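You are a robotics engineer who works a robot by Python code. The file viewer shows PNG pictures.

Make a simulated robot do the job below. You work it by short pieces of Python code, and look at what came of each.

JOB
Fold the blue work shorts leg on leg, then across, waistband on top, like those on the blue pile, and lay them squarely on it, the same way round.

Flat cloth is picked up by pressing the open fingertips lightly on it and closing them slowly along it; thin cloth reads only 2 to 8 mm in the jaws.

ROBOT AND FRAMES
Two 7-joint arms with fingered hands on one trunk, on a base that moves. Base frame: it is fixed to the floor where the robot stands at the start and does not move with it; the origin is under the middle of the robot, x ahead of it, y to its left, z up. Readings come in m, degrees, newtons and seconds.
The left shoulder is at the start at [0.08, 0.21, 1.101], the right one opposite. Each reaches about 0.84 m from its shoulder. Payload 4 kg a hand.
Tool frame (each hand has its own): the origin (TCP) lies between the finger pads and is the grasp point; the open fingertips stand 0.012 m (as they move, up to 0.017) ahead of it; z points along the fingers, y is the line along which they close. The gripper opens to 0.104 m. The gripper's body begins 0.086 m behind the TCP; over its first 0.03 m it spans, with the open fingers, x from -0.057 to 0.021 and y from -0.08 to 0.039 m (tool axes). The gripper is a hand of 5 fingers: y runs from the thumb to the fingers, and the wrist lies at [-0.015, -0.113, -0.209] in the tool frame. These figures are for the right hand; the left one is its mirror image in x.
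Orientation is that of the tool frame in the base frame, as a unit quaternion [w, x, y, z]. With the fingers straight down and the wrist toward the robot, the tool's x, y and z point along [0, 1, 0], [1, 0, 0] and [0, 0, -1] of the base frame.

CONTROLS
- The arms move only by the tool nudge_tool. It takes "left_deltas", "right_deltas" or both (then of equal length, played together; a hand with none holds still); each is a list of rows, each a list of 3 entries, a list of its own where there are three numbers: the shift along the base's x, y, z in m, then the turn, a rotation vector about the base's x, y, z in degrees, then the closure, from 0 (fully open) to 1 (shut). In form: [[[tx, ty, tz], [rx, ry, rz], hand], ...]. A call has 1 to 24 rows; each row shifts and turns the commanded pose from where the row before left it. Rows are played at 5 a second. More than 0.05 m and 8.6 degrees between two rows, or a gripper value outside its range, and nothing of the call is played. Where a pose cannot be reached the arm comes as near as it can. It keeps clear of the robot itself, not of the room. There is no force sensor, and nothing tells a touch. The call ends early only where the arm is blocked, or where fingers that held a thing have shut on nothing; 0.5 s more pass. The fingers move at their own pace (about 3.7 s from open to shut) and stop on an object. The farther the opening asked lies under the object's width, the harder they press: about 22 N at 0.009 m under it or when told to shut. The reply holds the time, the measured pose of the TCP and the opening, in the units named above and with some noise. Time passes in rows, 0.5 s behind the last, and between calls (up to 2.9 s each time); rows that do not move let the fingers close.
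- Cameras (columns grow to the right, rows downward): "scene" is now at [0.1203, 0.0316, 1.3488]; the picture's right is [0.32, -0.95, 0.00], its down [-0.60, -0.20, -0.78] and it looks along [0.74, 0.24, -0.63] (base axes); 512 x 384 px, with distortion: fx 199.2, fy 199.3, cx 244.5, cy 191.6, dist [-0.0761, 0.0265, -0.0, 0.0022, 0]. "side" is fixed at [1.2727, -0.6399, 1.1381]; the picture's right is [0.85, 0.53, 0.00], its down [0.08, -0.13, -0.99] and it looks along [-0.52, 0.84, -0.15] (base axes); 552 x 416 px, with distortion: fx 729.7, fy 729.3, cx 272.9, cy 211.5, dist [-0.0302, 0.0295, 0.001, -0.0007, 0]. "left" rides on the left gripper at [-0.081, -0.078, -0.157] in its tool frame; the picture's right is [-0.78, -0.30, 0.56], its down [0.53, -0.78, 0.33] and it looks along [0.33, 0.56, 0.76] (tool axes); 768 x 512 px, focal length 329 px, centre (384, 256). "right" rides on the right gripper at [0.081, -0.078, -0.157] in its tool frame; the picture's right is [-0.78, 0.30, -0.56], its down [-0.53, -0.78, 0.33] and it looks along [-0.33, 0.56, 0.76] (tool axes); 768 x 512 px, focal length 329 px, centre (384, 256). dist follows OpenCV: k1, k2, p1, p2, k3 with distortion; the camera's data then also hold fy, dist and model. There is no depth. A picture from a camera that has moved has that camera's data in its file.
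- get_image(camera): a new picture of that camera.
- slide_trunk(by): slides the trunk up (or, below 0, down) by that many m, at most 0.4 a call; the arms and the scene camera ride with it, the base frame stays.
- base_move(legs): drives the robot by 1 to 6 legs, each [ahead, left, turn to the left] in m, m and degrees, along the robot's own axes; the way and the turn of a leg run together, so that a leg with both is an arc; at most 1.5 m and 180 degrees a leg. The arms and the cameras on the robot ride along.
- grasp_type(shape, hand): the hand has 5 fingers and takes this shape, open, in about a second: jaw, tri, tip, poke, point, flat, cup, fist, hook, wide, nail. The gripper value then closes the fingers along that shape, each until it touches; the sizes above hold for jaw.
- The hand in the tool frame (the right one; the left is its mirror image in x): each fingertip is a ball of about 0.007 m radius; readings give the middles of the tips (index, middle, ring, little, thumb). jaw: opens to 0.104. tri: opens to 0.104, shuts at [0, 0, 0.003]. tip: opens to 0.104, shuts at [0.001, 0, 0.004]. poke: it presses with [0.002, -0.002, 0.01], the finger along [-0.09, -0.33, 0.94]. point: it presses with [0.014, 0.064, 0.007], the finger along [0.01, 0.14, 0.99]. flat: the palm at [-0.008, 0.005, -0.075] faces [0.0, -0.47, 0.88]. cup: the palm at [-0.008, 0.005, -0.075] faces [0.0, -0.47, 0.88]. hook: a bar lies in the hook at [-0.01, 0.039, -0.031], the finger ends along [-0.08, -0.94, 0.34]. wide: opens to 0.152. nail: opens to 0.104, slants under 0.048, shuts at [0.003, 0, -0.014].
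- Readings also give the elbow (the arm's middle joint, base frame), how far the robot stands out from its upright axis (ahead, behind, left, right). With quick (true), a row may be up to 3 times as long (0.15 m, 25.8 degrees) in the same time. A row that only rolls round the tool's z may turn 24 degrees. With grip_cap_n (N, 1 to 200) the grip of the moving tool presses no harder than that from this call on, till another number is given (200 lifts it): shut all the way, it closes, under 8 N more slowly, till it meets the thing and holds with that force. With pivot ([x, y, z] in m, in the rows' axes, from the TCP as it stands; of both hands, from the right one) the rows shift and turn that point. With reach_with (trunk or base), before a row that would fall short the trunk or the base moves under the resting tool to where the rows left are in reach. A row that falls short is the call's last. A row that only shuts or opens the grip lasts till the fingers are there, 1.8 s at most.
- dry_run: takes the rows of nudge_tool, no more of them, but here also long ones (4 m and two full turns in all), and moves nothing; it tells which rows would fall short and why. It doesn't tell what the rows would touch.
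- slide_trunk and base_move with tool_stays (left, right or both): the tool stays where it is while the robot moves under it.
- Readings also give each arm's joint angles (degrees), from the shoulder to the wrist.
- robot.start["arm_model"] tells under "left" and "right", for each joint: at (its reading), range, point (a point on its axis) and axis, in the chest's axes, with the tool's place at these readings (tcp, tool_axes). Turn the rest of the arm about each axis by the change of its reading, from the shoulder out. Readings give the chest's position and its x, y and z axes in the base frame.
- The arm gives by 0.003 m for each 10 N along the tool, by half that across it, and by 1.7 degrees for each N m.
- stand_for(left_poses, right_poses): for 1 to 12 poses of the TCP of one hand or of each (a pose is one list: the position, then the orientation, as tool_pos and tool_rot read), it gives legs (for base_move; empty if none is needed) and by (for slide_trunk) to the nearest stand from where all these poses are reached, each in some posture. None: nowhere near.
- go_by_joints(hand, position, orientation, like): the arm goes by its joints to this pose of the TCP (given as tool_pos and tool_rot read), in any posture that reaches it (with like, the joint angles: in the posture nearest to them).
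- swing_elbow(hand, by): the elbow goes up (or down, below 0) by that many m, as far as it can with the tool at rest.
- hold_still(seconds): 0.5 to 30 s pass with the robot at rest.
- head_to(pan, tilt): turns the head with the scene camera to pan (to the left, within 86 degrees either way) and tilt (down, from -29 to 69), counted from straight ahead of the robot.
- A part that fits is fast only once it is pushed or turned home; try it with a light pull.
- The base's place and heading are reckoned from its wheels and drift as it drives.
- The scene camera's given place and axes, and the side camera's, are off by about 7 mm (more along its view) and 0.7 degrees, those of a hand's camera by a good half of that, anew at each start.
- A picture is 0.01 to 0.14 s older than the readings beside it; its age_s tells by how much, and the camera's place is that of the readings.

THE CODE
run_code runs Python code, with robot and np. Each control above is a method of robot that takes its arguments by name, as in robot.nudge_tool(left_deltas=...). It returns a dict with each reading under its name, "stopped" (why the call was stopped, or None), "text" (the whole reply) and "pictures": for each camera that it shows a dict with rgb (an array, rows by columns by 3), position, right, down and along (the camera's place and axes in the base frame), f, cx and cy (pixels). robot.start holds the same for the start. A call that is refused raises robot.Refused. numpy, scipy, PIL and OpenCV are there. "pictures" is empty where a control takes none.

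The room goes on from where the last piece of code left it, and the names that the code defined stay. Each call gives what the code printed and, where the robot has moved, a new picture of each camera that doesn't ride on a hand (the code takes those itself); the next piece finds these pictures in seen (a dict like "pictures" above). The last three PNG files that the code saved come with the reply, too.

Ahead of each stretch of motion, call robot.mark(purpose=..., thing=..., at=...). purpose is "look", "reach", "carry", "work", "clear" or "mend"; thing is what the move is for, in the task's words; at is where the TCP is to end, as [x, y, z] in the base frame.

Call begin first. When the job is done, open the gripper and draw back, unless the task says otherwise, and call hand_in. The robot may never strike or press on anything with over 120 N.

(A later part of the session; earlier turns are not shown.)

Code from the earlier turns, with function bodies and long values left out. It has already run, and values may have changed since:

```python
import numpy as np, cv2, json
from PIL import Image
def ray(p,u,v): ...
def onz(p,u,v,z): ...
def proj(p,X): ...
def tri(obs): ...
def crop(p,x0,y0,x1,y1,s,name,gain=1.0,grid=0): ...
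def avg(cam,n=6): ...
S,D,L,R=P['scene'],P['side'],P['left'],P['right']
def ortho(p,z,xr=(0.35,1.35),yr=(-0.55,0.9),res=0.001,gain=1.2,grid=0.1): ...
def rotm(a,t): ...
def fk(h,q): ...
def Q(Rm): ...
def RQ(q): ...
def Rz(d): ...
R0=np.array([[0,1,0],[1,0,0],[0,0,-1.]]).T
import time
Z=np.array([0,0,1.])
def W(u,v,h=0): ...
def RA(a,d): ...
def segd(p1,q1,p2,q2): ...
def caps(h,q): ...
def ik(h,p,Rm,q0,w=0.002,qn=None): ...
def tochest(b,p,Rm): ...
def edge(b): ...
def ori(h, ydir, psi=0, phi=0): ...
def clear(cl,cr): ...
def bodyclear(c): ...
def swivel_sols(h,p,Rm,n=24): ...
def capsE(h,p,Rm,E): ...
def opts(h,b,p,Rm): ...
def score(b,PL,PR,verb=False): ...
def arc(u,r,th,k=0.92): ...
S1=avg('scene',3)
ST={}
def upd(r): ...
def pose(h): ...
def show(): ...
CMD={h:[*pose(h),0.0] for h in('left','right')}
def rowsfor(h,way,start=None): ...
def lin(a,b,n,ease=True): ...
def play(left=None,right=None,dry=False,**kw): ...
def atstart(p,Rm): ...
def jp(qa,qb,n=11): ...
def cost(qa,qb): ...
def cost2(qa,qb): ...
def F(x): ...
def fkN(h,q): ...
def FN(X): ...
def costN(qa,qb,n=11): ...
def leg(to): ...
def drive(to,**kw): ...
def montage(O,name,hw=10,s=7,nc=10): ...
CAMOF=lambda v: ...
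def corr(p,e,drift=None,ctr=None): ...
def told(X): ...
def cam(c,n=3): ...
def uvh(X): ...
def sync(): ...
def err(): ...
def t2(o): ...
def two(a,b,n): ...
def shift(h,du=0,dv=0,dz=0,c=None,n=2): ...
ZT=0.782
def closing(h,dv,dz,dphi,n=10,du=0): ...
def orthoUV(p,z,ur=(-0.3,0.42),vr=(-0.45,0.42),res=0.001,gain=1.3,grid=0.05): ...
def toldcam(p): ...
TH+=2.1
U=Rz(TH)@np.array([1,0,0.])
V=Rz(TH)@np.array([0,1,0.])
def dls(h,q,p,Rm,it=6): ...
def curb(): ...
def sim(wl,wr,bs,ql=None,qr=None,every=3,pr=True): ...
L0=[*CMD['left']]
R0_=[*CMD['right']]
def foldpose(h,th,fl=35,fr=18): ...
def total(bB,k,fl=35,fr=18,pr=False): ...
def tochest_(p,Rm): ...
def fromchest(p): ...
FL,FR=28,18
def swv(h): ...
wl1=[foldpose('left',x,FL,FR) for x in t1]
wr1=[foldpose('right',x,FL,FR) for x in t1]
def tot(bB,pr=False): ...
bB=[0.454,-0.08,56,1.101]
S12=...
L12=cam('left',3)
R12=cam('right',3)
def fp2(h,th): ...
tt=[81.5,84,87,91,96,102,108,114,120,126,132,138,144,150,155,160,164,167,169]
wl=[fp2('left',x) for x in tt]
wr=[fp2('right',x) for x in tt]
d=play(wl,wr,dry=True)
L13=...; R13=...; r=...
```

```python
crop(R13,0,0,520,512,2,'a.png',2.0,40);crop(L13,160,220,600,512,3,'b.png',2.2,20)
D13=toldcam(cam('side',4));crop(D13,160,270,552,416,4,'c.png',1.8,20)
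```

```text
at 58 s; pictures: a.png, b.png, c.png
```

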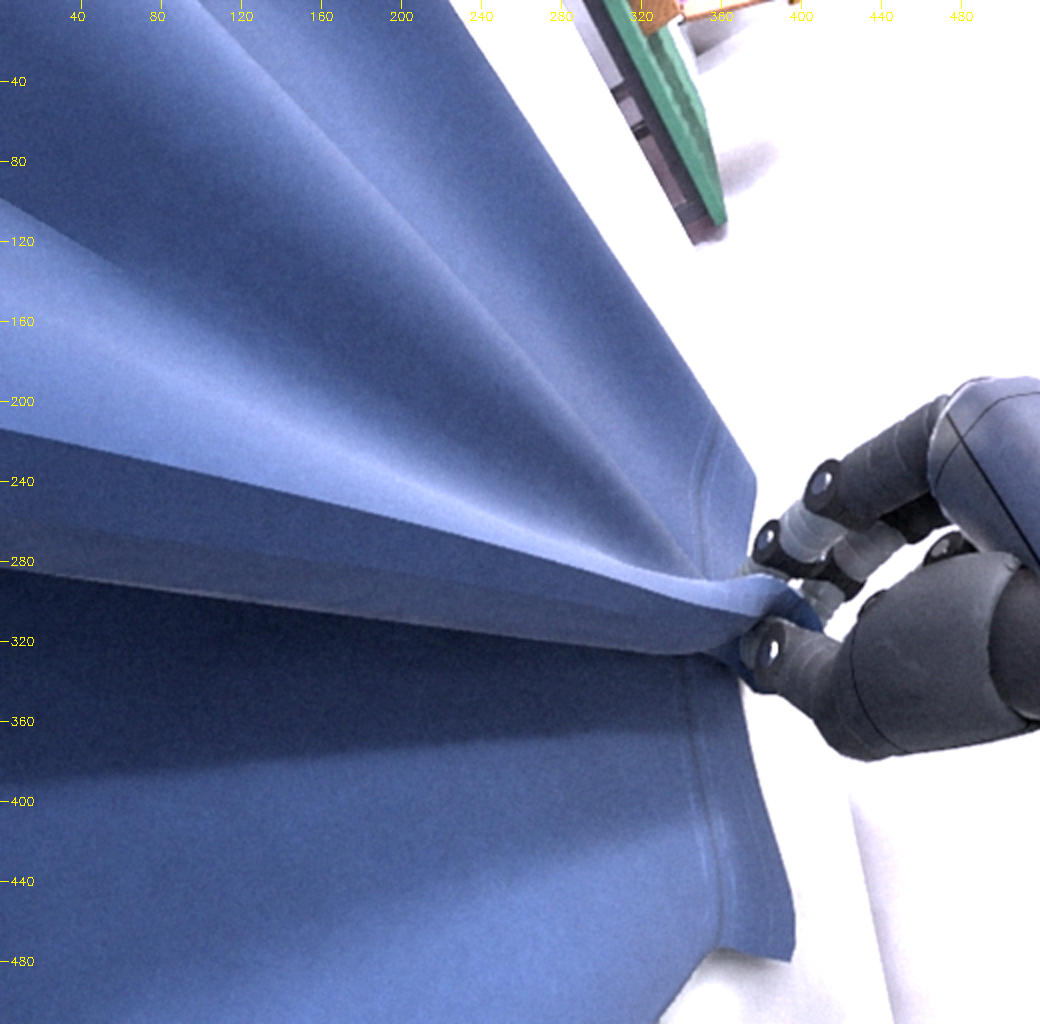

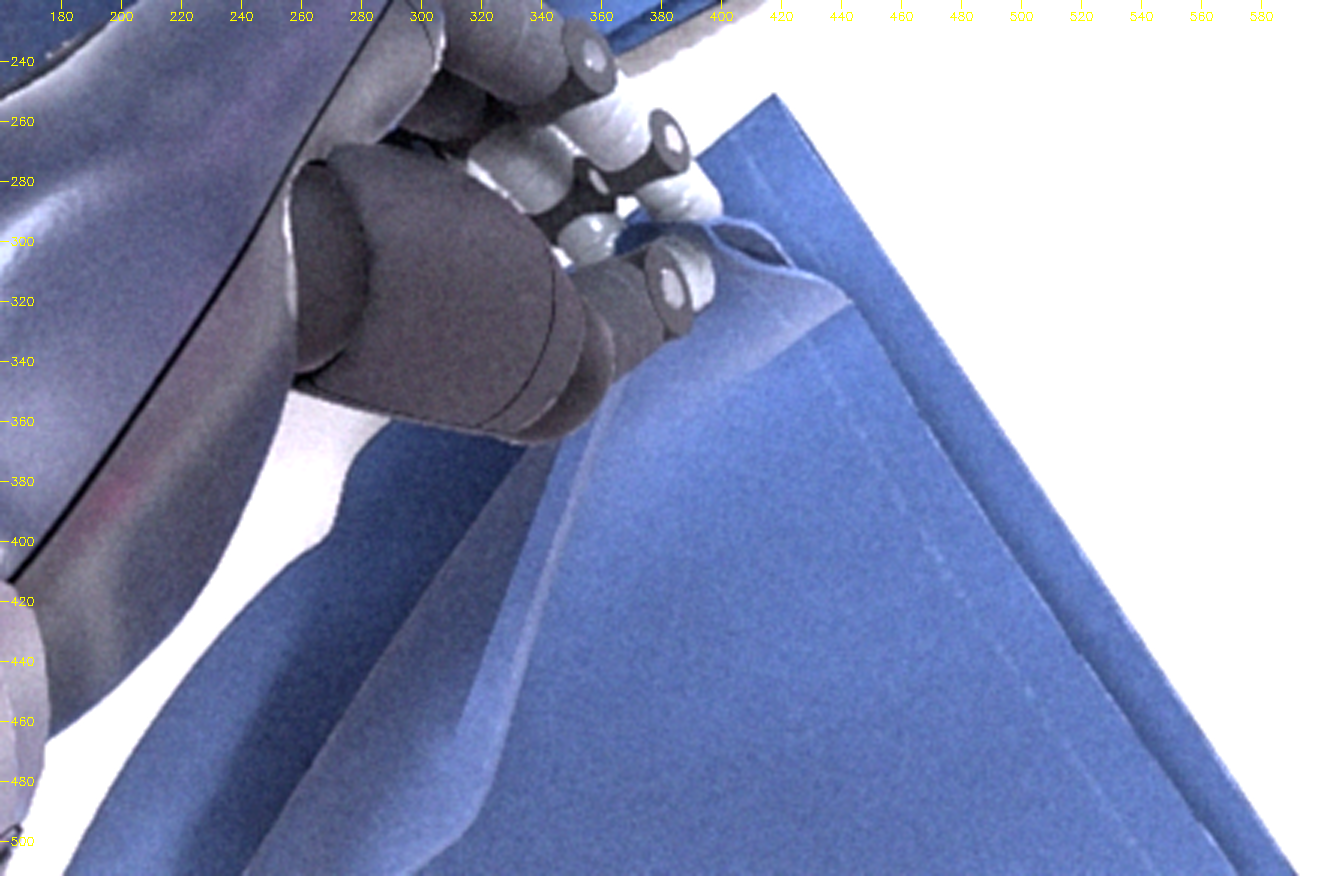

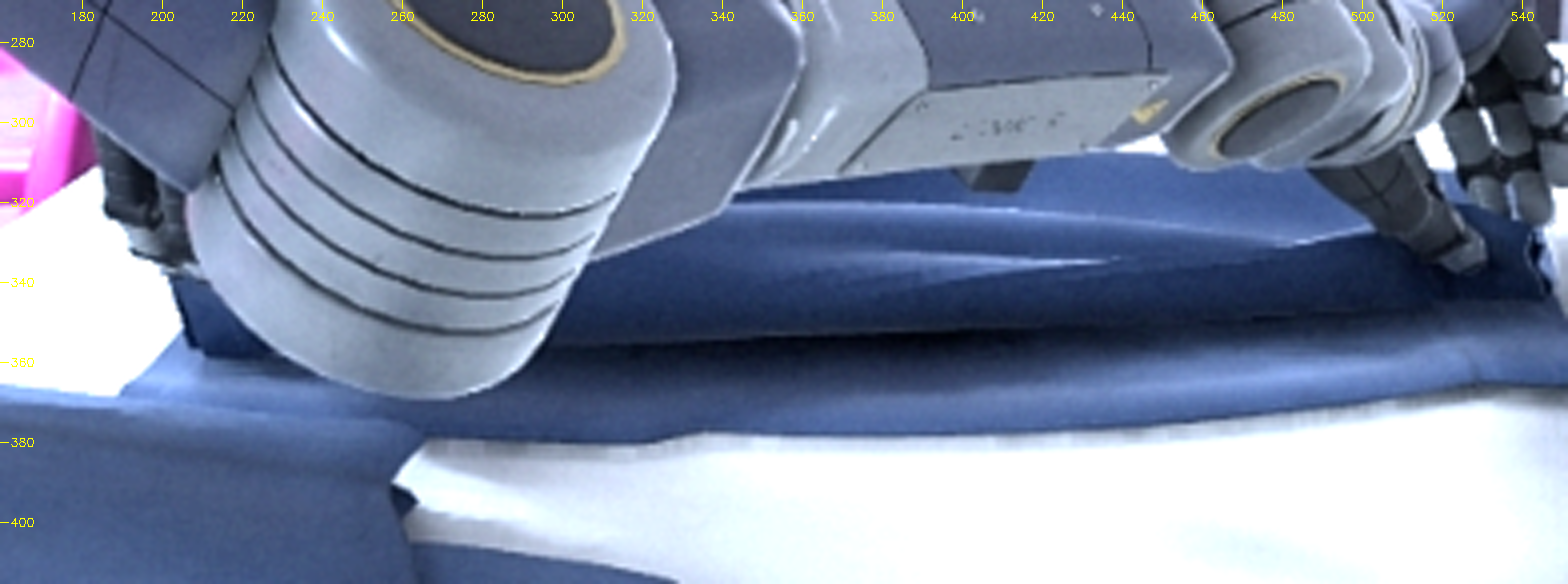

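```python
a=CMD['right'];Rr0=ori('right',90,30,0);c30=1-0.032/0.104
w=[(W(0.252,-0.124,0.028),a[1],1.0)]
w+=lin(w[-1],(W(0.252,-0.127,0.026),Rr0,c30),7,False)
w+=lin(w[-1],(W(0.252,-0.205,0.024),Rr0,c30),9,False)
w+=[(W(0.252,-0.217,0.032),Rr0,c30),(W(0.25,-0.228,0.048),Rr0,c30),(W(0.246,-0.236,0.066),Rr0,c30)]
print(sim([CMD['left']]*len(w),w,curb(),every=5)[2])
robot.mark(purpose='work',thing='smooth the waistband of the blue work shorts onto the lower half',at=w[-1][0].tolist())
r=play(right=w);err()
R14=cam('right',2);L14=cam('left',2);D14=toldcam(cam('side',4))
Image.fromarray(np.clip(np.hstack([L14['rgb'],R14['rgb']])*1.5,0,255).astype(np.uint8)).save('a.png');crop(D14,160,270,552,416,4,'c.png',1.6,20)
```

```text
0 [ -10.   96. -101.   86.  106.  -69.  -35.] [ 41.  61. -76.  55. 104. -21. -76.] clear 0.127 elbz 1.14 0.95 err 0.000 0.000
5 [ -10.   96. -101.   86.  106.  -69.  -35.] [ 35.  77. -93.  52.  91. -28. -50.] clear 0.122 elbz 1.14 1.03 err 0.000 0.000
10 [ -10.   96. -101.   86.  106.  -69.  -35.] [ 36.  80. -96.  54.  88. -33. -48.] clear 0.126 elbz 1.14 1.05 err 0.000 0.000
15 [ -10.   96. -101.   86.  106.  -69.  -35.] [ 43.  80. -96.  60.  89. -33. -50.] clear 0.143 elbz 1.14 1.05 err 0.000 0.000
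19 [ -10.   96. -101.   86.  106.  -69.  -35.] [ 52.  84. -95.  68.  91. -37. -50.] clear 0.154 elbz 1.14 1.07 err 0.000 0.000
[ 0.113 27.681  0.949  0.   ]
{"right joints allow a turn about the tool's z of": [10.0, -90.0]}
left uvh [-0.1624, -0.2891, 0.0585] err mm [-2.2 -1.1  0.2] deg [-0.05  0.49  0.02] w 0.0029
   tips uvh [[-0.1707, -0.2949, 0.0511], [-0.1519, -0.2941, 0.0524], [-0.1636, -0.2857, 0.0586]]
right uvh [0.2455, -0.2354, 0.0658] err mm [-0.7  0.4 -0.2] deg [ 0.19  0.13 -0.31] w 0.0304
   tips uvh [[0.2424, -0.2119, 0.0592], [0.2573, -0.2127, 0.0682], [0.247, -0.2579, 0.0625]]
at 63 s; pictures: scene, side, a.png, c.png
```

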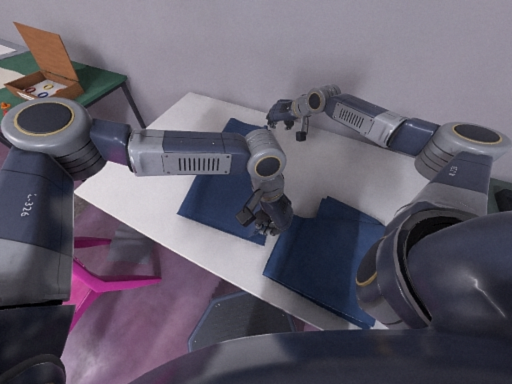

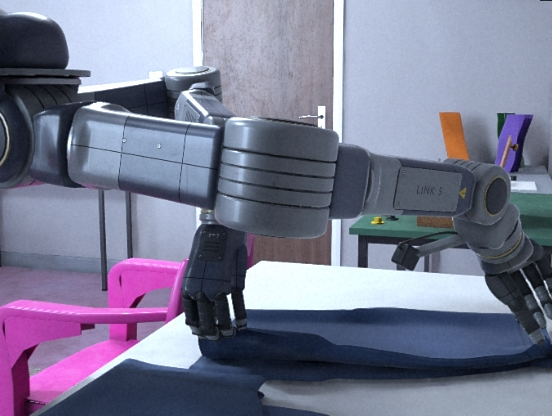

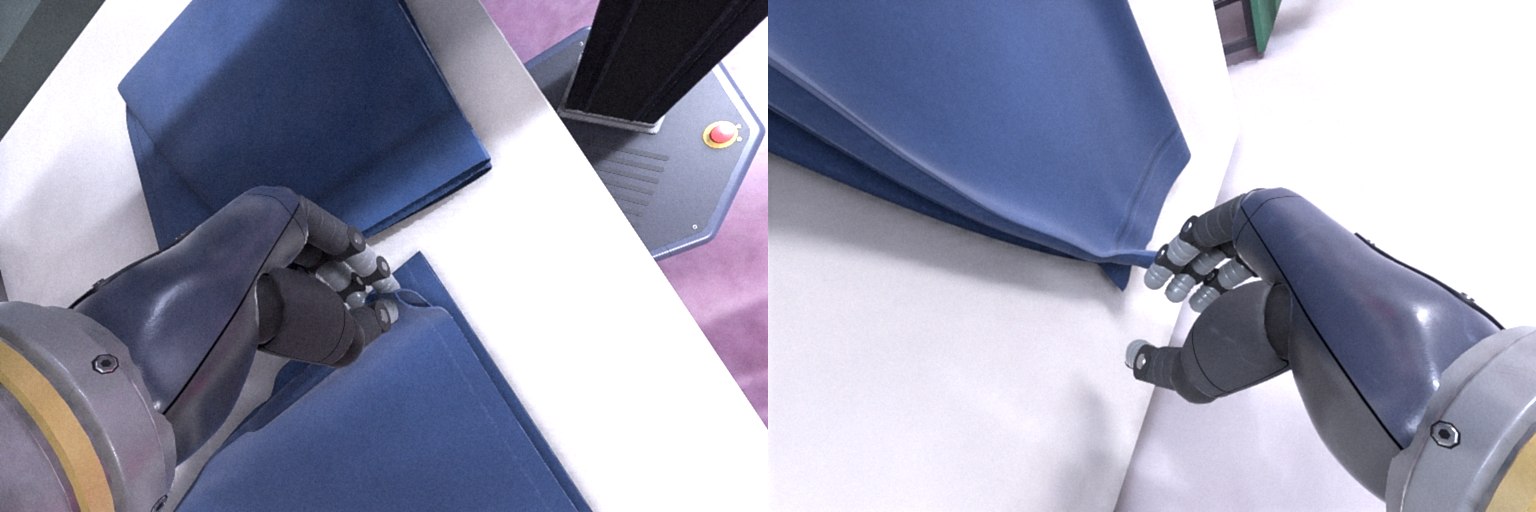

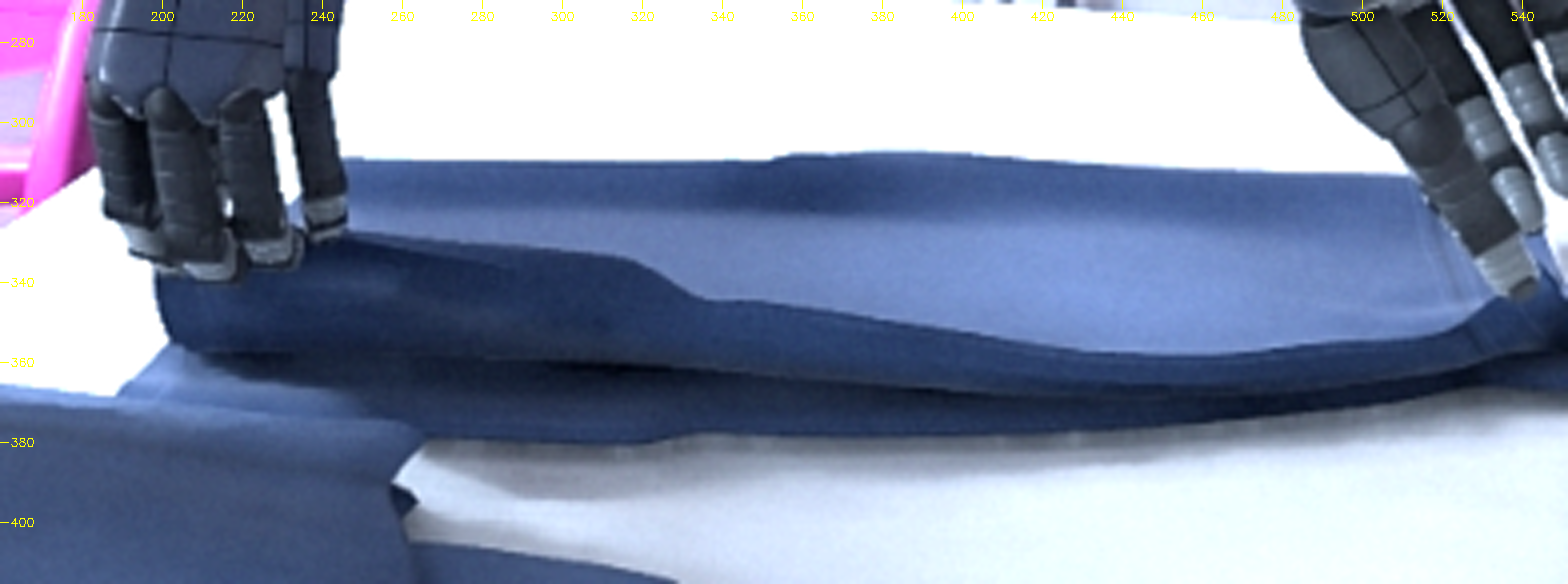

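```python
a=CMD['left'];Rl1=RA(U,FL)@L0[1]
w=[(W(-0.163,-0.296,0.049),a[1],1.0),(W(-0.166,-0.302,0.038),Rl1,1.0),(W(-0.169,-0.305,0.028),Rl1,1.0),(W(-0.170,-0.305,0.021),Rl1,1.0)]
robot.mark(purpose='work',thing='lay the left hem corner of the blue work shorts on the right one',at=w[-1][0].tolist())
r=play(left=w);err()
R14=cam('right',2);L14=cam('left',3);D14=toldcam(cam('side',4))
Image.fromarray(np.clip(np.hstack([L14['rgb'],R14['rgb']])*1.5,0,255).astype(np.uint8)).save('a.png');crop(D14,160,270,552,416,4,'c.png',1.4,20);crop(L14,260,220,600,512,3,'b.png',2.0,20)
```

```text
{"left joints allow a turn about the tool's z of": [110.0, -200.0]}
left uvh [-0.1716, -0.3066, 0.0249] err mm [-0.9 -2.1  3.9] deg [-0.65 -0.37  0.28] w 0.0009
   tips uvh [[-0.1755, -0.3141, 0.0175], [-0.1612, -0.3087, 0.0214], [-0.1728, -0.3033, 0.0253]]
right uvh [0.2445, -0.235, 0.0656] err mm [-1.7  0.4 -0.4] deg [ 0.19  0.13 -0.31] w 0.0304
   tips uvh [[0.2415, -0.2116, 0.059], [0.2563, -0.2123, 0.068], [0.2461, -0.2575, 0.0623]]
at 64 s; pictures: scene, side, a.png, c.png, b.png
```

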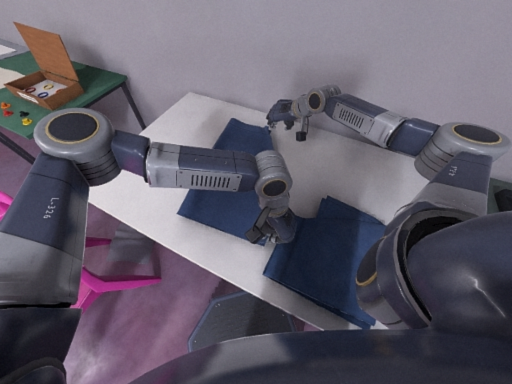

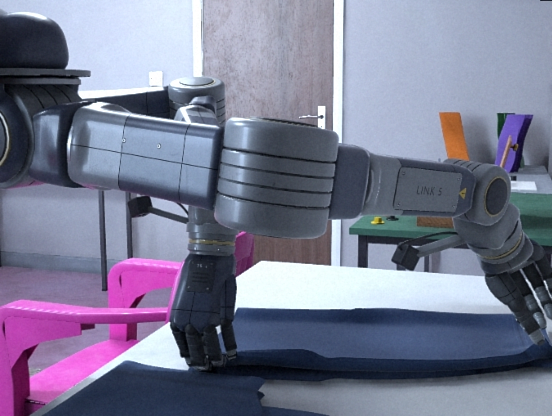

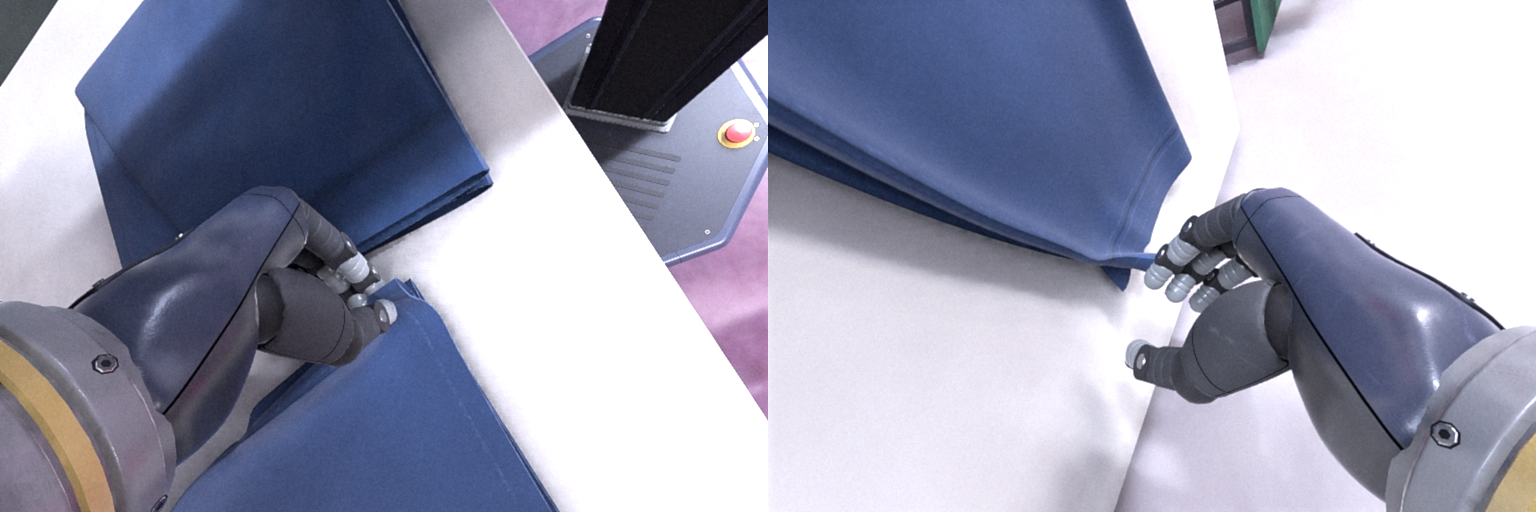

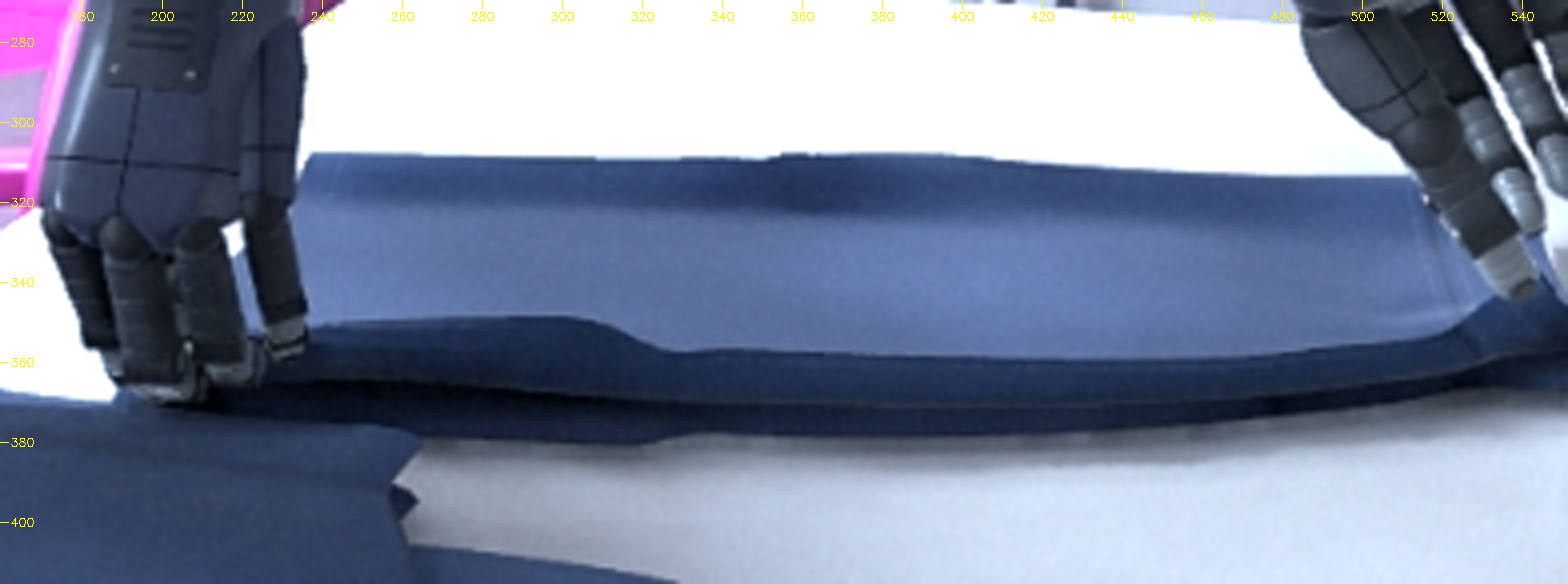

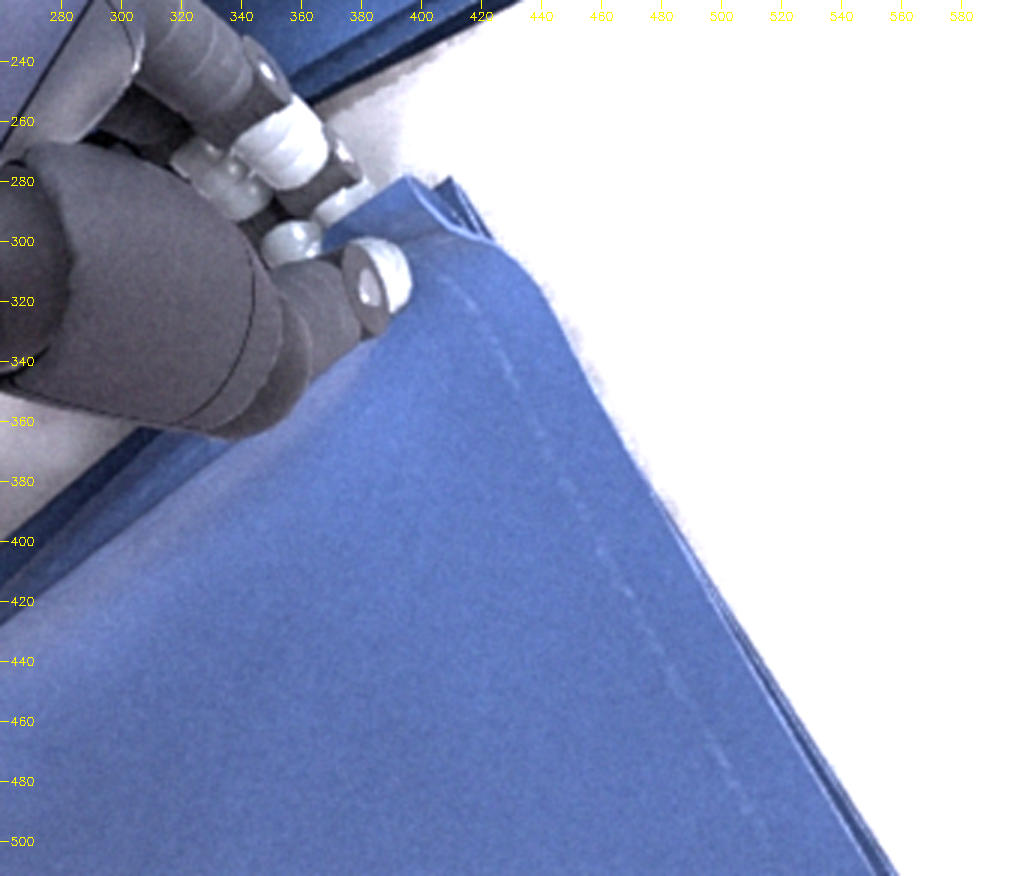

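```python
# pile in the told frame
pl=[told(x) for x in ([0.638,0.026,0.806],[0.824,0.064,0.806],[0.972,-0.179,0.806],[0.702,-0.234,0.806])]
print(np.round(pl,3),[np.round(uvh(x),3) for x in pl])
PA=np.degrees(np.arctan2(*(pl[2]-pl[3])[[1,0]]));print('fold dir',PA)
PS=Rz(PA)@np.array([1,0,0.]);PW=Rz(PA)@np.array([0,1,0.]);PO=np.r_[pl[3][:2],ZT]
def PP(s,w,h): return PO+s*PS+w*PW+h*Z
def oriP(h,tilt): return RA(PS,tilt)@Rz(PA+90)@R0
print(oriP('left',20)[:,2]@PW)
def best(h,b,p,Rm):
    o=opts(h,b,p,Rm);return o
def sc(b,PLs,PRs): return score(b,PLs,PRs)
pickL=(W(0.02,-0.028,0.012),ori('left',0));pickR=(W(0.02,-0.252,0.012),ori('right',0))
rel=[(W(-0.17,-0.312,0.05),CMD['left'][1],0)]
for dz in (0.0,0.1,0.18,0.25):
    b=curb();b[3]+=dz
    a=[CMD['left'][0]+np.array([0,0,dz+0.03]),CMD['left'][1],0];c=[CMD['right'][0]+np.array([0,0,dz]),CMD['right'][1],0]
    wl=lin(a,(pickL[0]+0.08*Z,pickL[1],0),14)+[(*pickL,0)];wr=lin(c,(pickR[0]+0.08*Z,pickR[1],0),14)+[(*pickR,0)]
    print(dz,sim(wl,wr,b,every=7)[2])
```

```text
[[ 0.64   0.033  0.806]
 [ 0.825  0.074  0.806]
 [ 0.978 -0.167  0.806]
 [ 0.709 -0.226  0.806]] [array([-0.266, -0.331,  0.024]), array([-0.078, -0.358,  0.024]), array([-0.022, -0.637,  0.024]), array([-0.294, -0.597,  0.024])]
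fold dir 12.484520068140586
0.3420201433256687
0 [ -11.   96. -102.   87.  103.  -67.  -29.] [ 52.  86. -98.  72.  87. -35. -40.] clear 0.145 elbz 1.14 1.08 err 0.000 0.000
7 [  13.   98. -103.   84.   96.  -51.   -3.] [ 52.  87. -97. 103.  43. -67.  58.] clear 0.022 elbz 1.15 1.09 err 0.000 0.000
14 [  14.   90. -112.   68.   81.  -35.   28.] [  43.   74. -101.  108.   36.  -94.  103.] clear 0.002 elbz 1.11 1.02 err 0.000 0.000
0.0 [-0.004 13.295  1.024  0.   ]
0 [ -11.   95. -103.   87.  103.  -67.  -29.] [ 52.  86. -99.  72.  87. -34. -40.] clear 0.146 elbz 1.23 1.18 err 0.000 0.000
7 [  11.   92. -108.   82.   90.  -45.   -2.] [  53.   76. -100.  100.   31.  -66.   57.] clear 0.022 elbz 1.22 1.13 err 0.000 0.000
14 [  11.   78. -116.   58.   73.  -27.   29.] [  47.   54. -106.   98.   15.  -87.   98.] clear 0.002 elbz 1.15 1.03 err 0.000 0.000
0.1 [-0.004 18.103  1.031  0.   ]
0 [ -11.   95. -103.   87.  102.  -66.  -29.] [ 52.  85. -99.  71.  87. -34. -40.] clear 0.148 elbz 1.31 1.26 err 0.000 0.000
7 [  10.   86. -112.   79.   86.  -41.   -2.] [  54.   67. -102.   96.   23.  -63.   56.] clear 0.022 elbz 1.27 1.17 err 0.000 0.000
14 [   6.   67. -115.   44.   75.  -20.   21.] [  49.   41. -106.   86.    2.  -77.   95.] clear 0.002 elbz 1.17 1.06 err 0.000 0.000
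0.18 [-0.004 26.736  1.058  0.   ]
0 [ -11.   95. -103.   87.  102.  -66.  -29.] [ 52.  85. -99.  71.  87. -34. -40.] clear 0.149 elbz 1.38 1.33 err 0.000 0.000
7 [   9.   81. -115.   75.   84.  -37.   -2.] [  54.   59. -102.   92.   16.  -60.   54.] clear 0.022 elbz 1.32 1.20 err 0.000 0.000
14 [  -4.   55. -105.   23.   95.  -16.   -9.] [  48.   31. -102.   72.   -7.  -66.   94.] clear 0.002 elbz 1.18 1.10 err 0.000 0.000
0.25 [-0.004 20.911  1.097  0.   ]
at 64 s; pictures: none, as the robot has not moved
```

```python
a=CMD['left'];w=[]
for v_,h_,dp,c_ in [(-0.305,0.027,-2,0.94),(-0.305,0.030,-5,0.88),(-0.307,0.033,-9,0.82),(-0.311,0.038,-13,0.76),(-0.317,0.046,-16,0.7),(-0.323,0.058,-19,0.64),(-0.326,0.072,-21,0.58)]:
    w.append((W(-0.17,v_,h_),RA(U,dp)@a[1],c_))
robot.mark(purpose='clear',thing='hem of the blue work shorts',at=(w[-1][0]+0.15*Z).tolist())
r=play(left=w);err()
def trunk(by,**kw):
    z0=ST['chest position'][2];r=upd(robot.slide_trunk(by=by,**kw))
    if not kw:
        for h in CMD: CMD[h][0]=CMD[h][0]+(ST['chest position'][2]-z0)*Z
    return r
r=trunk(0.15);err();show()
S15=cam('scene',4);R15=cam('right',2);L15=cam('left',3);D15=toldcam(cam('side',4))
Image.fromarray(np.clip(np.hstack([L15['rgb'],R15['rgb']])*1.3,0,255).astype(np.uint8)).save('a.png');crop(D15,160,270,552,416,4,'c.png',1.4,20)
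kw=dict(vr=(-0.42,0.12),ur=(-0.3,0.36))
Image.fromarray(np.hstack([orthoUV(p,0.79,**kw) for p in (S15,L15,R15)])).save('b.png')
```

```text
{"left joints allow a turn about the tool's z of": [140.0, -130.0]}
left uvh [-0.1724, -0.3271, 0.0723] err mm [-1.9 -1.9  0.3] deg [-0.01  0.51 -0.1 ] w 0.0438
   tips uvh [[-0.1798, -0.3547, 0.0663], [-0.1626, -0.3559, 0.0652], [-0.1705, -0.2968, 0.0719]]
right uvh [0.2446, -0.2353, 0.0657] err mm [-1.5  0.2 -0.3] deg [ 0.11  0.11 -0.44] w 0.0304
   tips uvh [[0.2416, -0.2118, 0.0591], [0.2565, -0.2126, 0.0681], [0.2462, -0.2578, 0.0625]]
left uvh [-0.1718, -0.3276, 0.2217] err mm [-1.1 -2.1 -1.5] deg [-0.01  0.51 -0.1 ] w 0.0438
   tips uvh [[-0.1791, -0.3552, 0.2157], [-0.1619, -0.3563, 0.2146], [-0.1698, -0.2972, 0.2213]]
right uvh [0.2455, -0.2348, 0.2148] err mm [-0.9  1.  -2.4] deg [ 0.19  0.13 -0.31] w 0.0304
   tips uvh [[0.2424, -0.2113, 0.2082], [0.2573, -0.212, 0.2172], [0.2471, -0.2573, 0.2115]]
left [0.7271, 0.069, 1.0037] w 0.0438 q [-2.1, 88.5, -94.5, 90.7, 109.4, -59.9, -41.0] elb [0.481, 0.358, 1.245]
   tips tool [[-0.0062, 0.0282, 0.0038], [0.011, 0.0288, 0.0046], [0.027, 0.0296, 0.0001], [0.0008, -0.0303, 0.0029]]  z [0.9977, 0.9966, 1.0008, 1.0121, 1.0033]
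right [1.0839, 0.3044, 0.9968] w 0.0304 q [52.0, 85.2, -96.8, 69.1, 92.0, -35.6, -49.3] elb [0.971, -0.128, 1.229]
   tips tool [[0.0061, 0.0234, 0.0042], [-0.0113, 0.0228, 0.0038], [-0.0281, 0.0231, -0.0006], [0.0001, -0.0225, 0.0036]]  z [0.9902, 0.9992, 1.0114, 1.0285, 0.9935]
base [0.4507, -0.0772, 56.2] chest [0.456, -0.0774, 1.2518] t 69.3
at 69 s; pictures: scene, side, a.png, c.png, b.png
```

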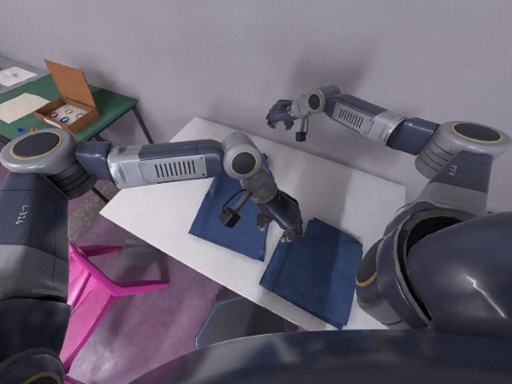

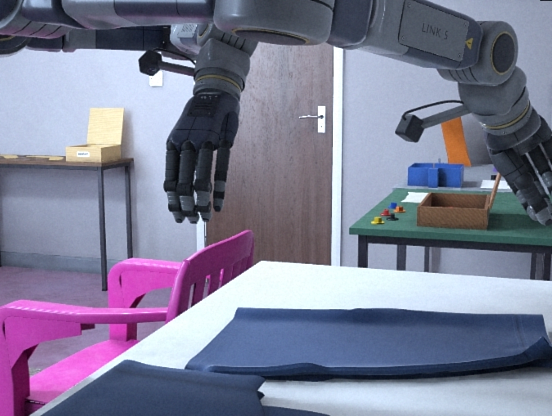

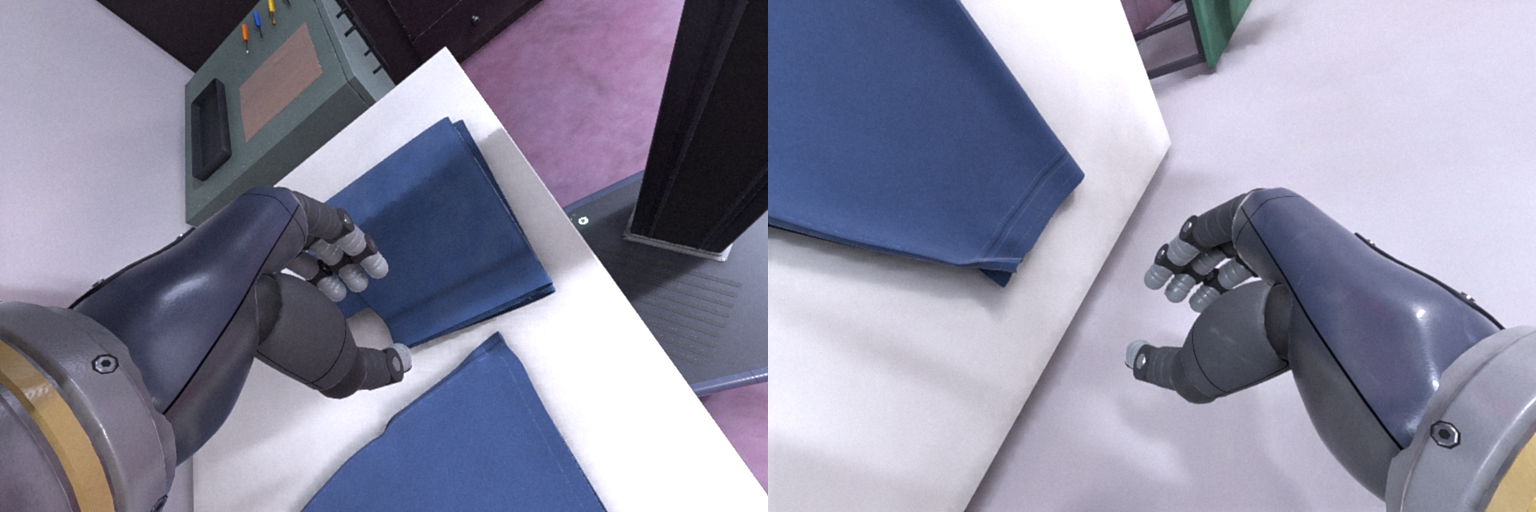

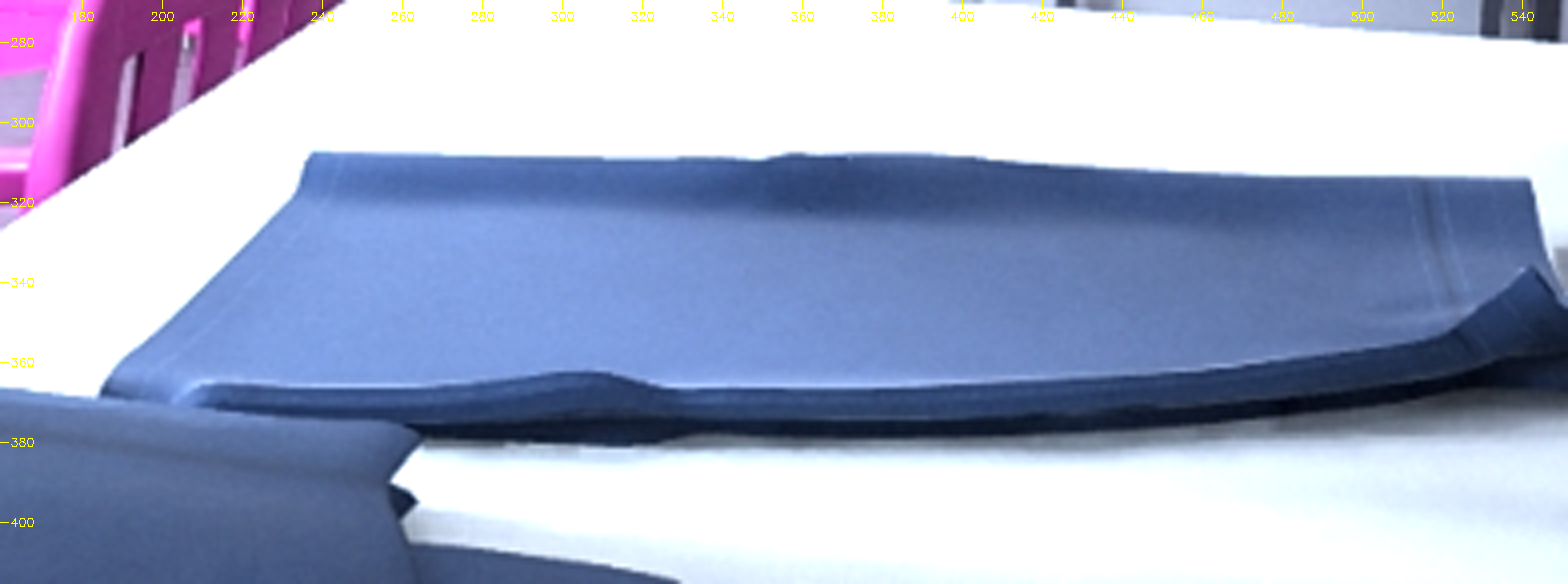

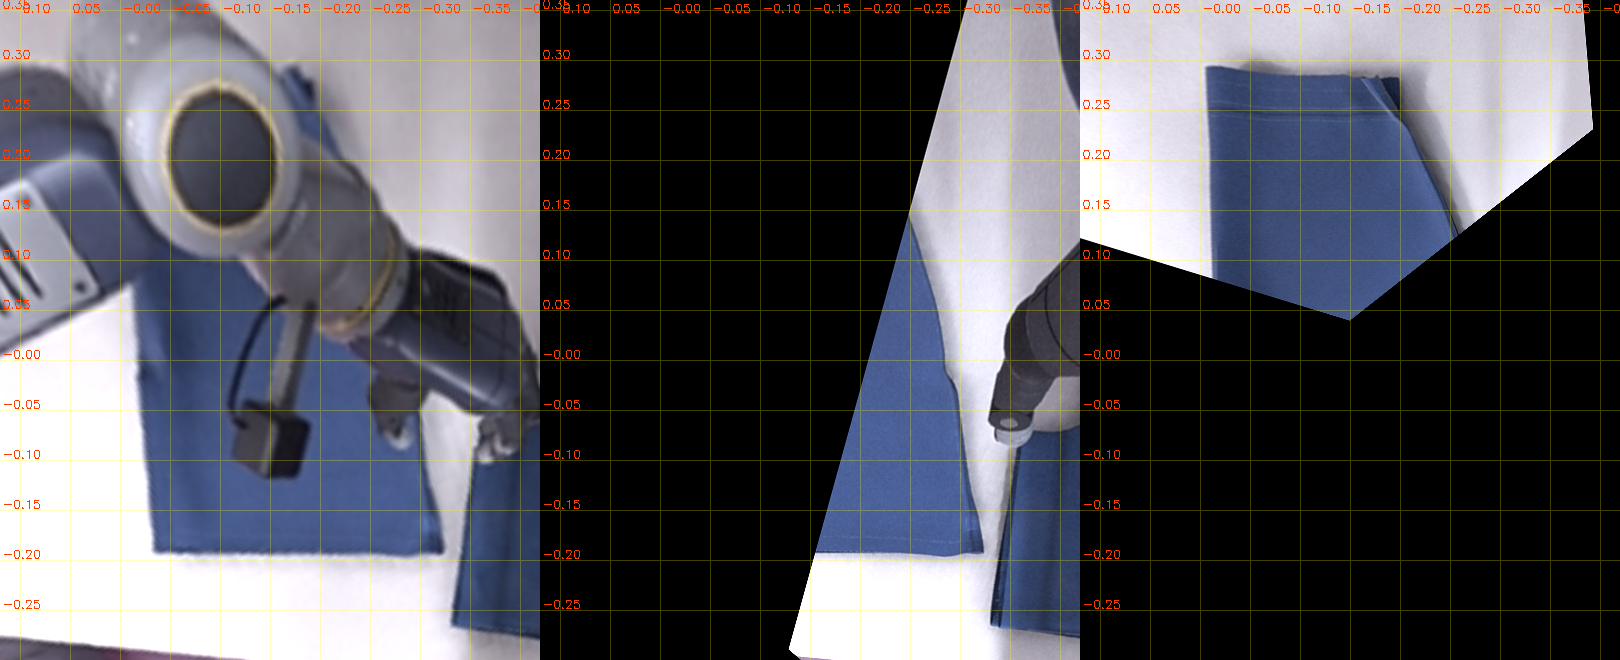

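```python
sync()
UF=0.012;c70=1-0.072/0.104
RLp=RA(V,1.0)@ori('left',-7);RRp=RA(V,1.0)@ori('right',7)
print([np.round(RLp@np.array(t),4) for t in ([0,-0.043,0.003],[0,0.043,0.004])])
gl=(W(UF,-0.035,0.06),RLp,c70);gr=(W(UF,-0.262,0.06),RRp,c70)
def curve(a,b,n,via):
    o=lin(a,b,n);res=[]
    for i,(p,Rm,c) in enumerate(o):
        s=(i+1)/n;s=0.5*s+0.5*(0.5-0.5*np.cos(np.pi*s))
        res.append(((1-s)**2*a[0]+2*s*(1-s)*via+s*s*b[0],Rm,c))
    return res
wl=curve(CMD['left'],gl,18,W(-0.06,-0.03,0.18));wr=curve(CMD['right'],gr,18,W(0.08,-0.30,0.17))
print(sim(wl,wr,curb(),every=3)[2])
d=play(wl+[(gl[0]-0.048*Z,RLp,c70)],wr+[(gr[0]-0.048*Z,RRp,c70)],dry=True)
```

```text
[array([-0.042, -0.01 , -0.002]), array([ 0.042,  0.01 , -0.005])]
0 [  1.  88. -95.  91. 109. -60. -42.] [ 53.  86. -99.  72.  88. -34. -41.] clear 0.168 elbz 1.24 1.23 err 0.000 0.000
3 [ 12.  86. -96.  90. 108. -58. -42.] [  57.   88. -105.   86.   66.  -31.   -5.] clear 0.103 elbz 1.24 1.25 err 0.000 0.000
6 [ 20.  84. -98.  84. 107. -54. -41.] [  61.   80. -104.   98.   41.  -45.   27.] clear 0.083 elbz 1.23 1.20 err 0.000 0.000
9 [  23.   81. -102.   75.  103.  -46.  -34.] [  62.   69. -104.  106.   26.  -61.   49.] clear 0.115 elbz 1.21 1.15 err 0.000 0.000
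12 [  20.   79. -106.   68.   97.  -37.  -19.] [  61.   58. -105.  107.   16.  -74.   66.] clear 0.086 elbz 1.20 1.10 err 0.000 0.000
15 [  15.   78. -112.   62.   89.  -29.    1.] [  58.   49. -105.  104.   10.  -81.   78.] clear 0.044 elbz 1.20 1.06 err 0.000 0.000
17 [  12.   77. -115.   58.   83.  -27.   13.] [  56.   46. -104.  102.    8.  -83.   83.] clear 0.025 elbz 1.19 1.05 err 0.000 0.000
[ 0.025 31.736  1.046  0.   ]
every row is in reach
left fingertips at the last pose, as now bent (base frame): [[0.822, 0.409, 0.79], [0.819, 0.426, 0.79], [0.816, 0.441, 0.794], [0.814, 0.457, 0.806], [0.765, 0.402, 0.792]]
right fingertips at the last pose, as now bent (base frame): [[0.892, 0.21, 0.791], [0.9, 0.195, 0.791], [0.909, 0.181, 0.794], [0.918, 0.168, 0.806], [0.855, 0.183, 0.792]]
at 69 s; pictures: scene, side
```

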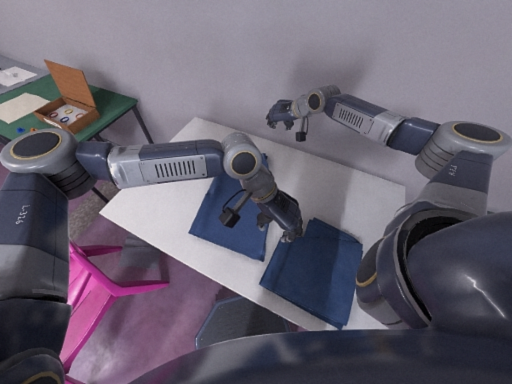

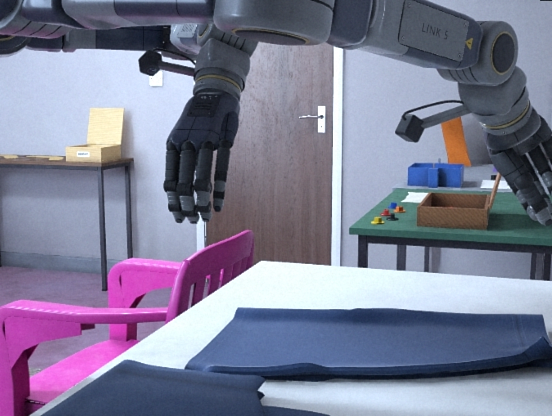

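```python
RLp=RA(V,-0.7)@ori('left',-7);RRp=RA(V,-0.7)@ori('right',7)
gl=(W(UF,-0.035,0.06),RLp,c70);gr=(W(UF,-0.262,0.06),RRp,c70)
wl=curve(CMD['left'],gl,18,W(-0.06,-0.03,0.18));wr=curve(CMD['right'],gr,18,W(0.08,-0.30,0.17))
qa,qb,_=sim(wl,wr,curb(),pr=False)
def pair(ctr_,ang,tilt=0,half=0.1135):
    # ctr_: middle of the two TCPs; ang: heading of the waistband direction
    w_=Rz(ang)@np.array([1,0,0.]);s_=Rz(ang-90)@np.array([1,0,0.]);Rt=RA(s_,tilt)
    return (ctr_-half*s_,Rt@Rz(ang-7)@R0,1.0),(ctr_+half*s_,Rt@Rz(ang+7)@R0,1.0)
c0=W(UF,-0.1485,0.012)
def whole(bD,ztop,tilt,pr=False,HH=0.33):
    b0=np.array(curb());A=[];B=[];bs=[]
    for s in np.linspace(0,1,4)[1:]:
        l,r_=pair(c0+s*HH*Z,TH);A.append(l);B.append(r_);bs.append(b0+np.array([0,0,0,(ztop-b0[3])*s]))
    b1=bs[-1];bD=np.array([*bD[:3],ztop]);cA=c0+HH*Z;cB=PP(0.147,0.27,HH)
    relA=Rz(-b1[2])@(cA-np.r_[b1[:2],0]);relB=Rz(-bD[2])@(cB-np.r_[bD[:2],0])
    for s in np.linspace(0,1,7)[1:]:
        b=b1+(bD-b1)*s;l,r_=pair(np.r_[b[:2],0]+Rz(b[2])@(relA+(relB-relA)*s),TH+(PA+90-TH)*s);A.append(l);B.append(r_);bs.append(b)
    for s in np.linspace(0,1,6)[1:]:
        l,r_=pair(PP(0.147,0.27-0.27*s,0.30-0.25*s),PA+90,tilt*s);A.append(l);B.append(r_);bs.append(bD)
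    return sim(A,B,bs,qa,qb,1,pr)[2]
res=[];t0=time.time()
for hd in (56,68,80,92):
  for bx in (0.46,0.52,0.58):
    for by in (-0.36,-0.46,-0.56,-0.66):
      if np.hypot(bx-0.81,by+0.25)<0.35: continue
      for zt in (1.28,1.34,1.40):
        m=whole([bx,by,hd],zt,20);res.append((min(m[0]+0.03,m[1]/400) if m[3]<0.002 else -1,hd,bx,by,zt,m))
print(time.time()-t0)
res.sort(key=lambda a:-a[0])
for r_ in res[:12]:print(r_[1:])
b=res[0];whole([b[2],b[3],b[1]],b[4],20,True)
print('cabinet',tri([(S1,294,107),(S,415,214)]),onz(S1,273.5,193,0),onz(S1,334,161,0),onz(S1,354,174,0),onz(S1,404,219,0))
```

```text
3.299781322479248
(56, 0.52, -0.46, 1.4, array([ 0.025, 10.736,  1.09 ,  0.   ]))
(68, 0.52, -0.46, 1.4, array([ 0.025, 10.736,  1.09 ,  0.   ]))
(68, 0.58, -0.56, 1.4, array([ 0.025, 10.736,  1.09 ,  0.   ]))
(80, 0.52, -0.56, 1.4, array([ 0.025, 10.736,  1.09 ,  0.   ]))
(80, 0.58, -0.56, 1.4, array([0.025, 8.386, 1.09 , 0.   ]))
(56, 0.46, -0.36, 1.34, array([0.025, 1.638, 1.075, 0.   ]))
(56, 0.46, -0.46, 1.34, array([0.025, 1.638, 1.075, 0.   ]))
(56, 0.52, -0.46, 1.34, array([0.025, 1.638, 1.065, 0.   ]))
(68, 0.46, -0.46, 1.34, array([0.025, 1.638, 1.072, 0.   ]))
(68, 0.52, -0.46, 1.34, array([0.025, 1.638, 1.061, 0.   ]))
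(68, 0.52, -0.56, 1.34, array([0.025, 1.638, 1.07 , 0.   ]))
(68, 0.58, -0.56, 1.34, array([0.025, 1.638, 1.061, 0.   ]))
0 [  13.   78. -114.   61.   81.  -27.   15.] [  56.   45. -102.  104.    7.  -85.   81.] clear 0.025 elbz 1.25 1.09 err 0.000 0.000
1 [  16.   85. -112.   67.   84.  -32.   17.] [ 53.  49. -94. 111.  13. -95.  78.] clear 0.025 elbz 1.34 1.15 err 0.000 0.000
2 [  17.   92. -108.   71.   88.  -38.   16.] [  48.   54.  -83.  115.   20. -104.   76.] clear 0.025 elbz 1.42 1.22 err 0.000 0.000
3 [  22.   98. -115.   81.   76.  -36.   44.] [ 47.  57. -82. 109.  26. -92.  64.] clear 0.025 elbz 1.45 1.23 err 0.000 0.000
4 [  25.  102. -118.   89.   65.  -41.   68.] [ 44.  60. -81. 101.  33. -80.  51.] clear 0.025 elbz 1.47 1.25 err 0.000 0.000
5 [  26.  102. -118.   95.   58.  -50.   86.] [ 39.  64. -79.  91.  42. -70.  36.] clear 0.025 elbz 1.48 1.26 err 0.000 0.000
6 [  27.  102. -118.   98.   57.  -60.  100.] [ 31.  67. -77.  77.  54. -61.  18.] clear 0.025 elbz 1.47 1.28 err 0.000 0.000
7 [  26.  102. -118.   99.   59.  -70.  112.] [ 21.  71. -74.  60.  68. -57.  -5.] clear 0.025 elbz 1.47 1.30 err 0.000 0.000
8 [  23.  100. -117.   98.   63.  -78.  122.] [  7.  74. -69.  37.  82. -57. -31.] clear 0.025 elbz 1.46 1.31 err 0.000 0.000
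9 [  11.   89. -126.   95.   53.  -83.  138.] [ 20.  61. -73.  51.  79. -48. -34.] clear 0.025 elbz 1.41 1.25 err 0.000 0.000
10 [  -1.   79. -129.   90.   49.  -89.  148.] [ 32.  51. -76.  59.  77. -43. -42.] clear 0.025 elbz 1.36 1.21 err 0.000 0.000
11 [ -14.   69. -129.   79.   48.  -93.  154.] [ 44.  41. -77.  62.  81. -41. -59.] clear 0.025 elbz 1.30 1.17 err 0.000 0.000
12 [ -29.   59. -126.   62.   48.  -95.  156.] [ 55.  32. -77.  58.  90. -42. -82.] clear 0.025 elbz 1.25 1.14 err 0.000 0.000
13 [ -51.   49. -118.   36.   51.  -92.  153.] [  62.   26.  -73.   48.  100.  -49. -106.] clear 0.025 elbz 1.21 1.13 err 0.000 0.000
cabinet (array([ 0.954, -0.516,  0.717]), [0.0008, 0.0008]) [ 0.894 -0.471  0.   ] [ 1.082 -1.123  0.   ] [ 0.901 -1.219  0.   ] [ 0.413 -1.356  0.   ]
at 69 s; pictures: none, as the robot has not moved
```

```python
robot.mark(purpose='reach',thing='cross-fold line of the blue work shorts',at=W(UF,-0.262,0.014).tolist())
r=play(wl,wr);err();show()
S16=cam('scene',4);R16=cam('right',2);L16=cam('left',3);D16=toldcam(cam('side',4))
Image.fromarray(np.clip(np.hstack([L16['rgb'],R16['rgb']])*1.3,0,255).astype(np.uint8)).save('a.png')
kw=dict(vr=(-0.42,0.12),ur=(-0.3,0.36))
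Image.fromarray(np.hstack([orthoUV(p,0.792,**kw) for p in (S16,L16,R16)])).save('b.png')
```

```text
{"left joints allow a turn about the tool's z of": [0.0, 0.0], "right joints allow a turn about the tool's z of": [50.0, -70.0]}
left uvh [0.0114, -0.0342, 0.0602] err mm [-0.9  0.5  0.2] deg [ 0.47  0.09 -0.22] w 0.0712
   tips uvh [[0.0532, -0.0458, 0.0563], [0.0555, -0.0279, 0.0567], [-0.0326, -0.0284, 0.0564]]
right uvh [0.0118, -0.2632, 0.0616] err mm [ 0.3 -1.2  1.6] deg [-0.13  0.18  0.28] w 0.0731
   tips uvh [[0.0535, -0.2514, 0.0581], [0.0558, -0.2701, 0.0585], [-0.0319, -0.2686, 0.0581]]
left [0.7937, 0.4084, 0.8422] w 0.0712 q [13.0, 77.0, -114.7, 60.8, 77.1, -25.4, 17.9] elb [0.409, 0.385, 1.191]
   tips tool [[-0.0063, 0.0429, 0.0044], [0.0118, 0.0429, 0.0042], [0.0281, 0.0429, 0.0008], [0.0002, -0.0444, 0.0032]]  z [0.8383, 0.8387, 0.8422, 0.8564, 0.8384]
right [0.8757, 0.1946, 0.8436] w 0.0731 q [58.6, 43.4, -104.1, 103.6, 4.7, -83.6, 80.9] elb [0.88, -0.158, 1.036]
   tips tool [[0.0064, 0.0428, 0.0038], [-0.0124, 0.0427, 0.0035], [-0.0278, 0.044, -0.0003], [0.0002, -0.0441, 0.0031]]  z [0.8401, 0.8405, 0.8443, 0.8576, 0.8401]
base [0.4507, -0.0772, 56.2] chest [0.4547, -0.077, 1.2504] t 74.0
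at 74 s; pictures: scene, side, a.png, b.png
```

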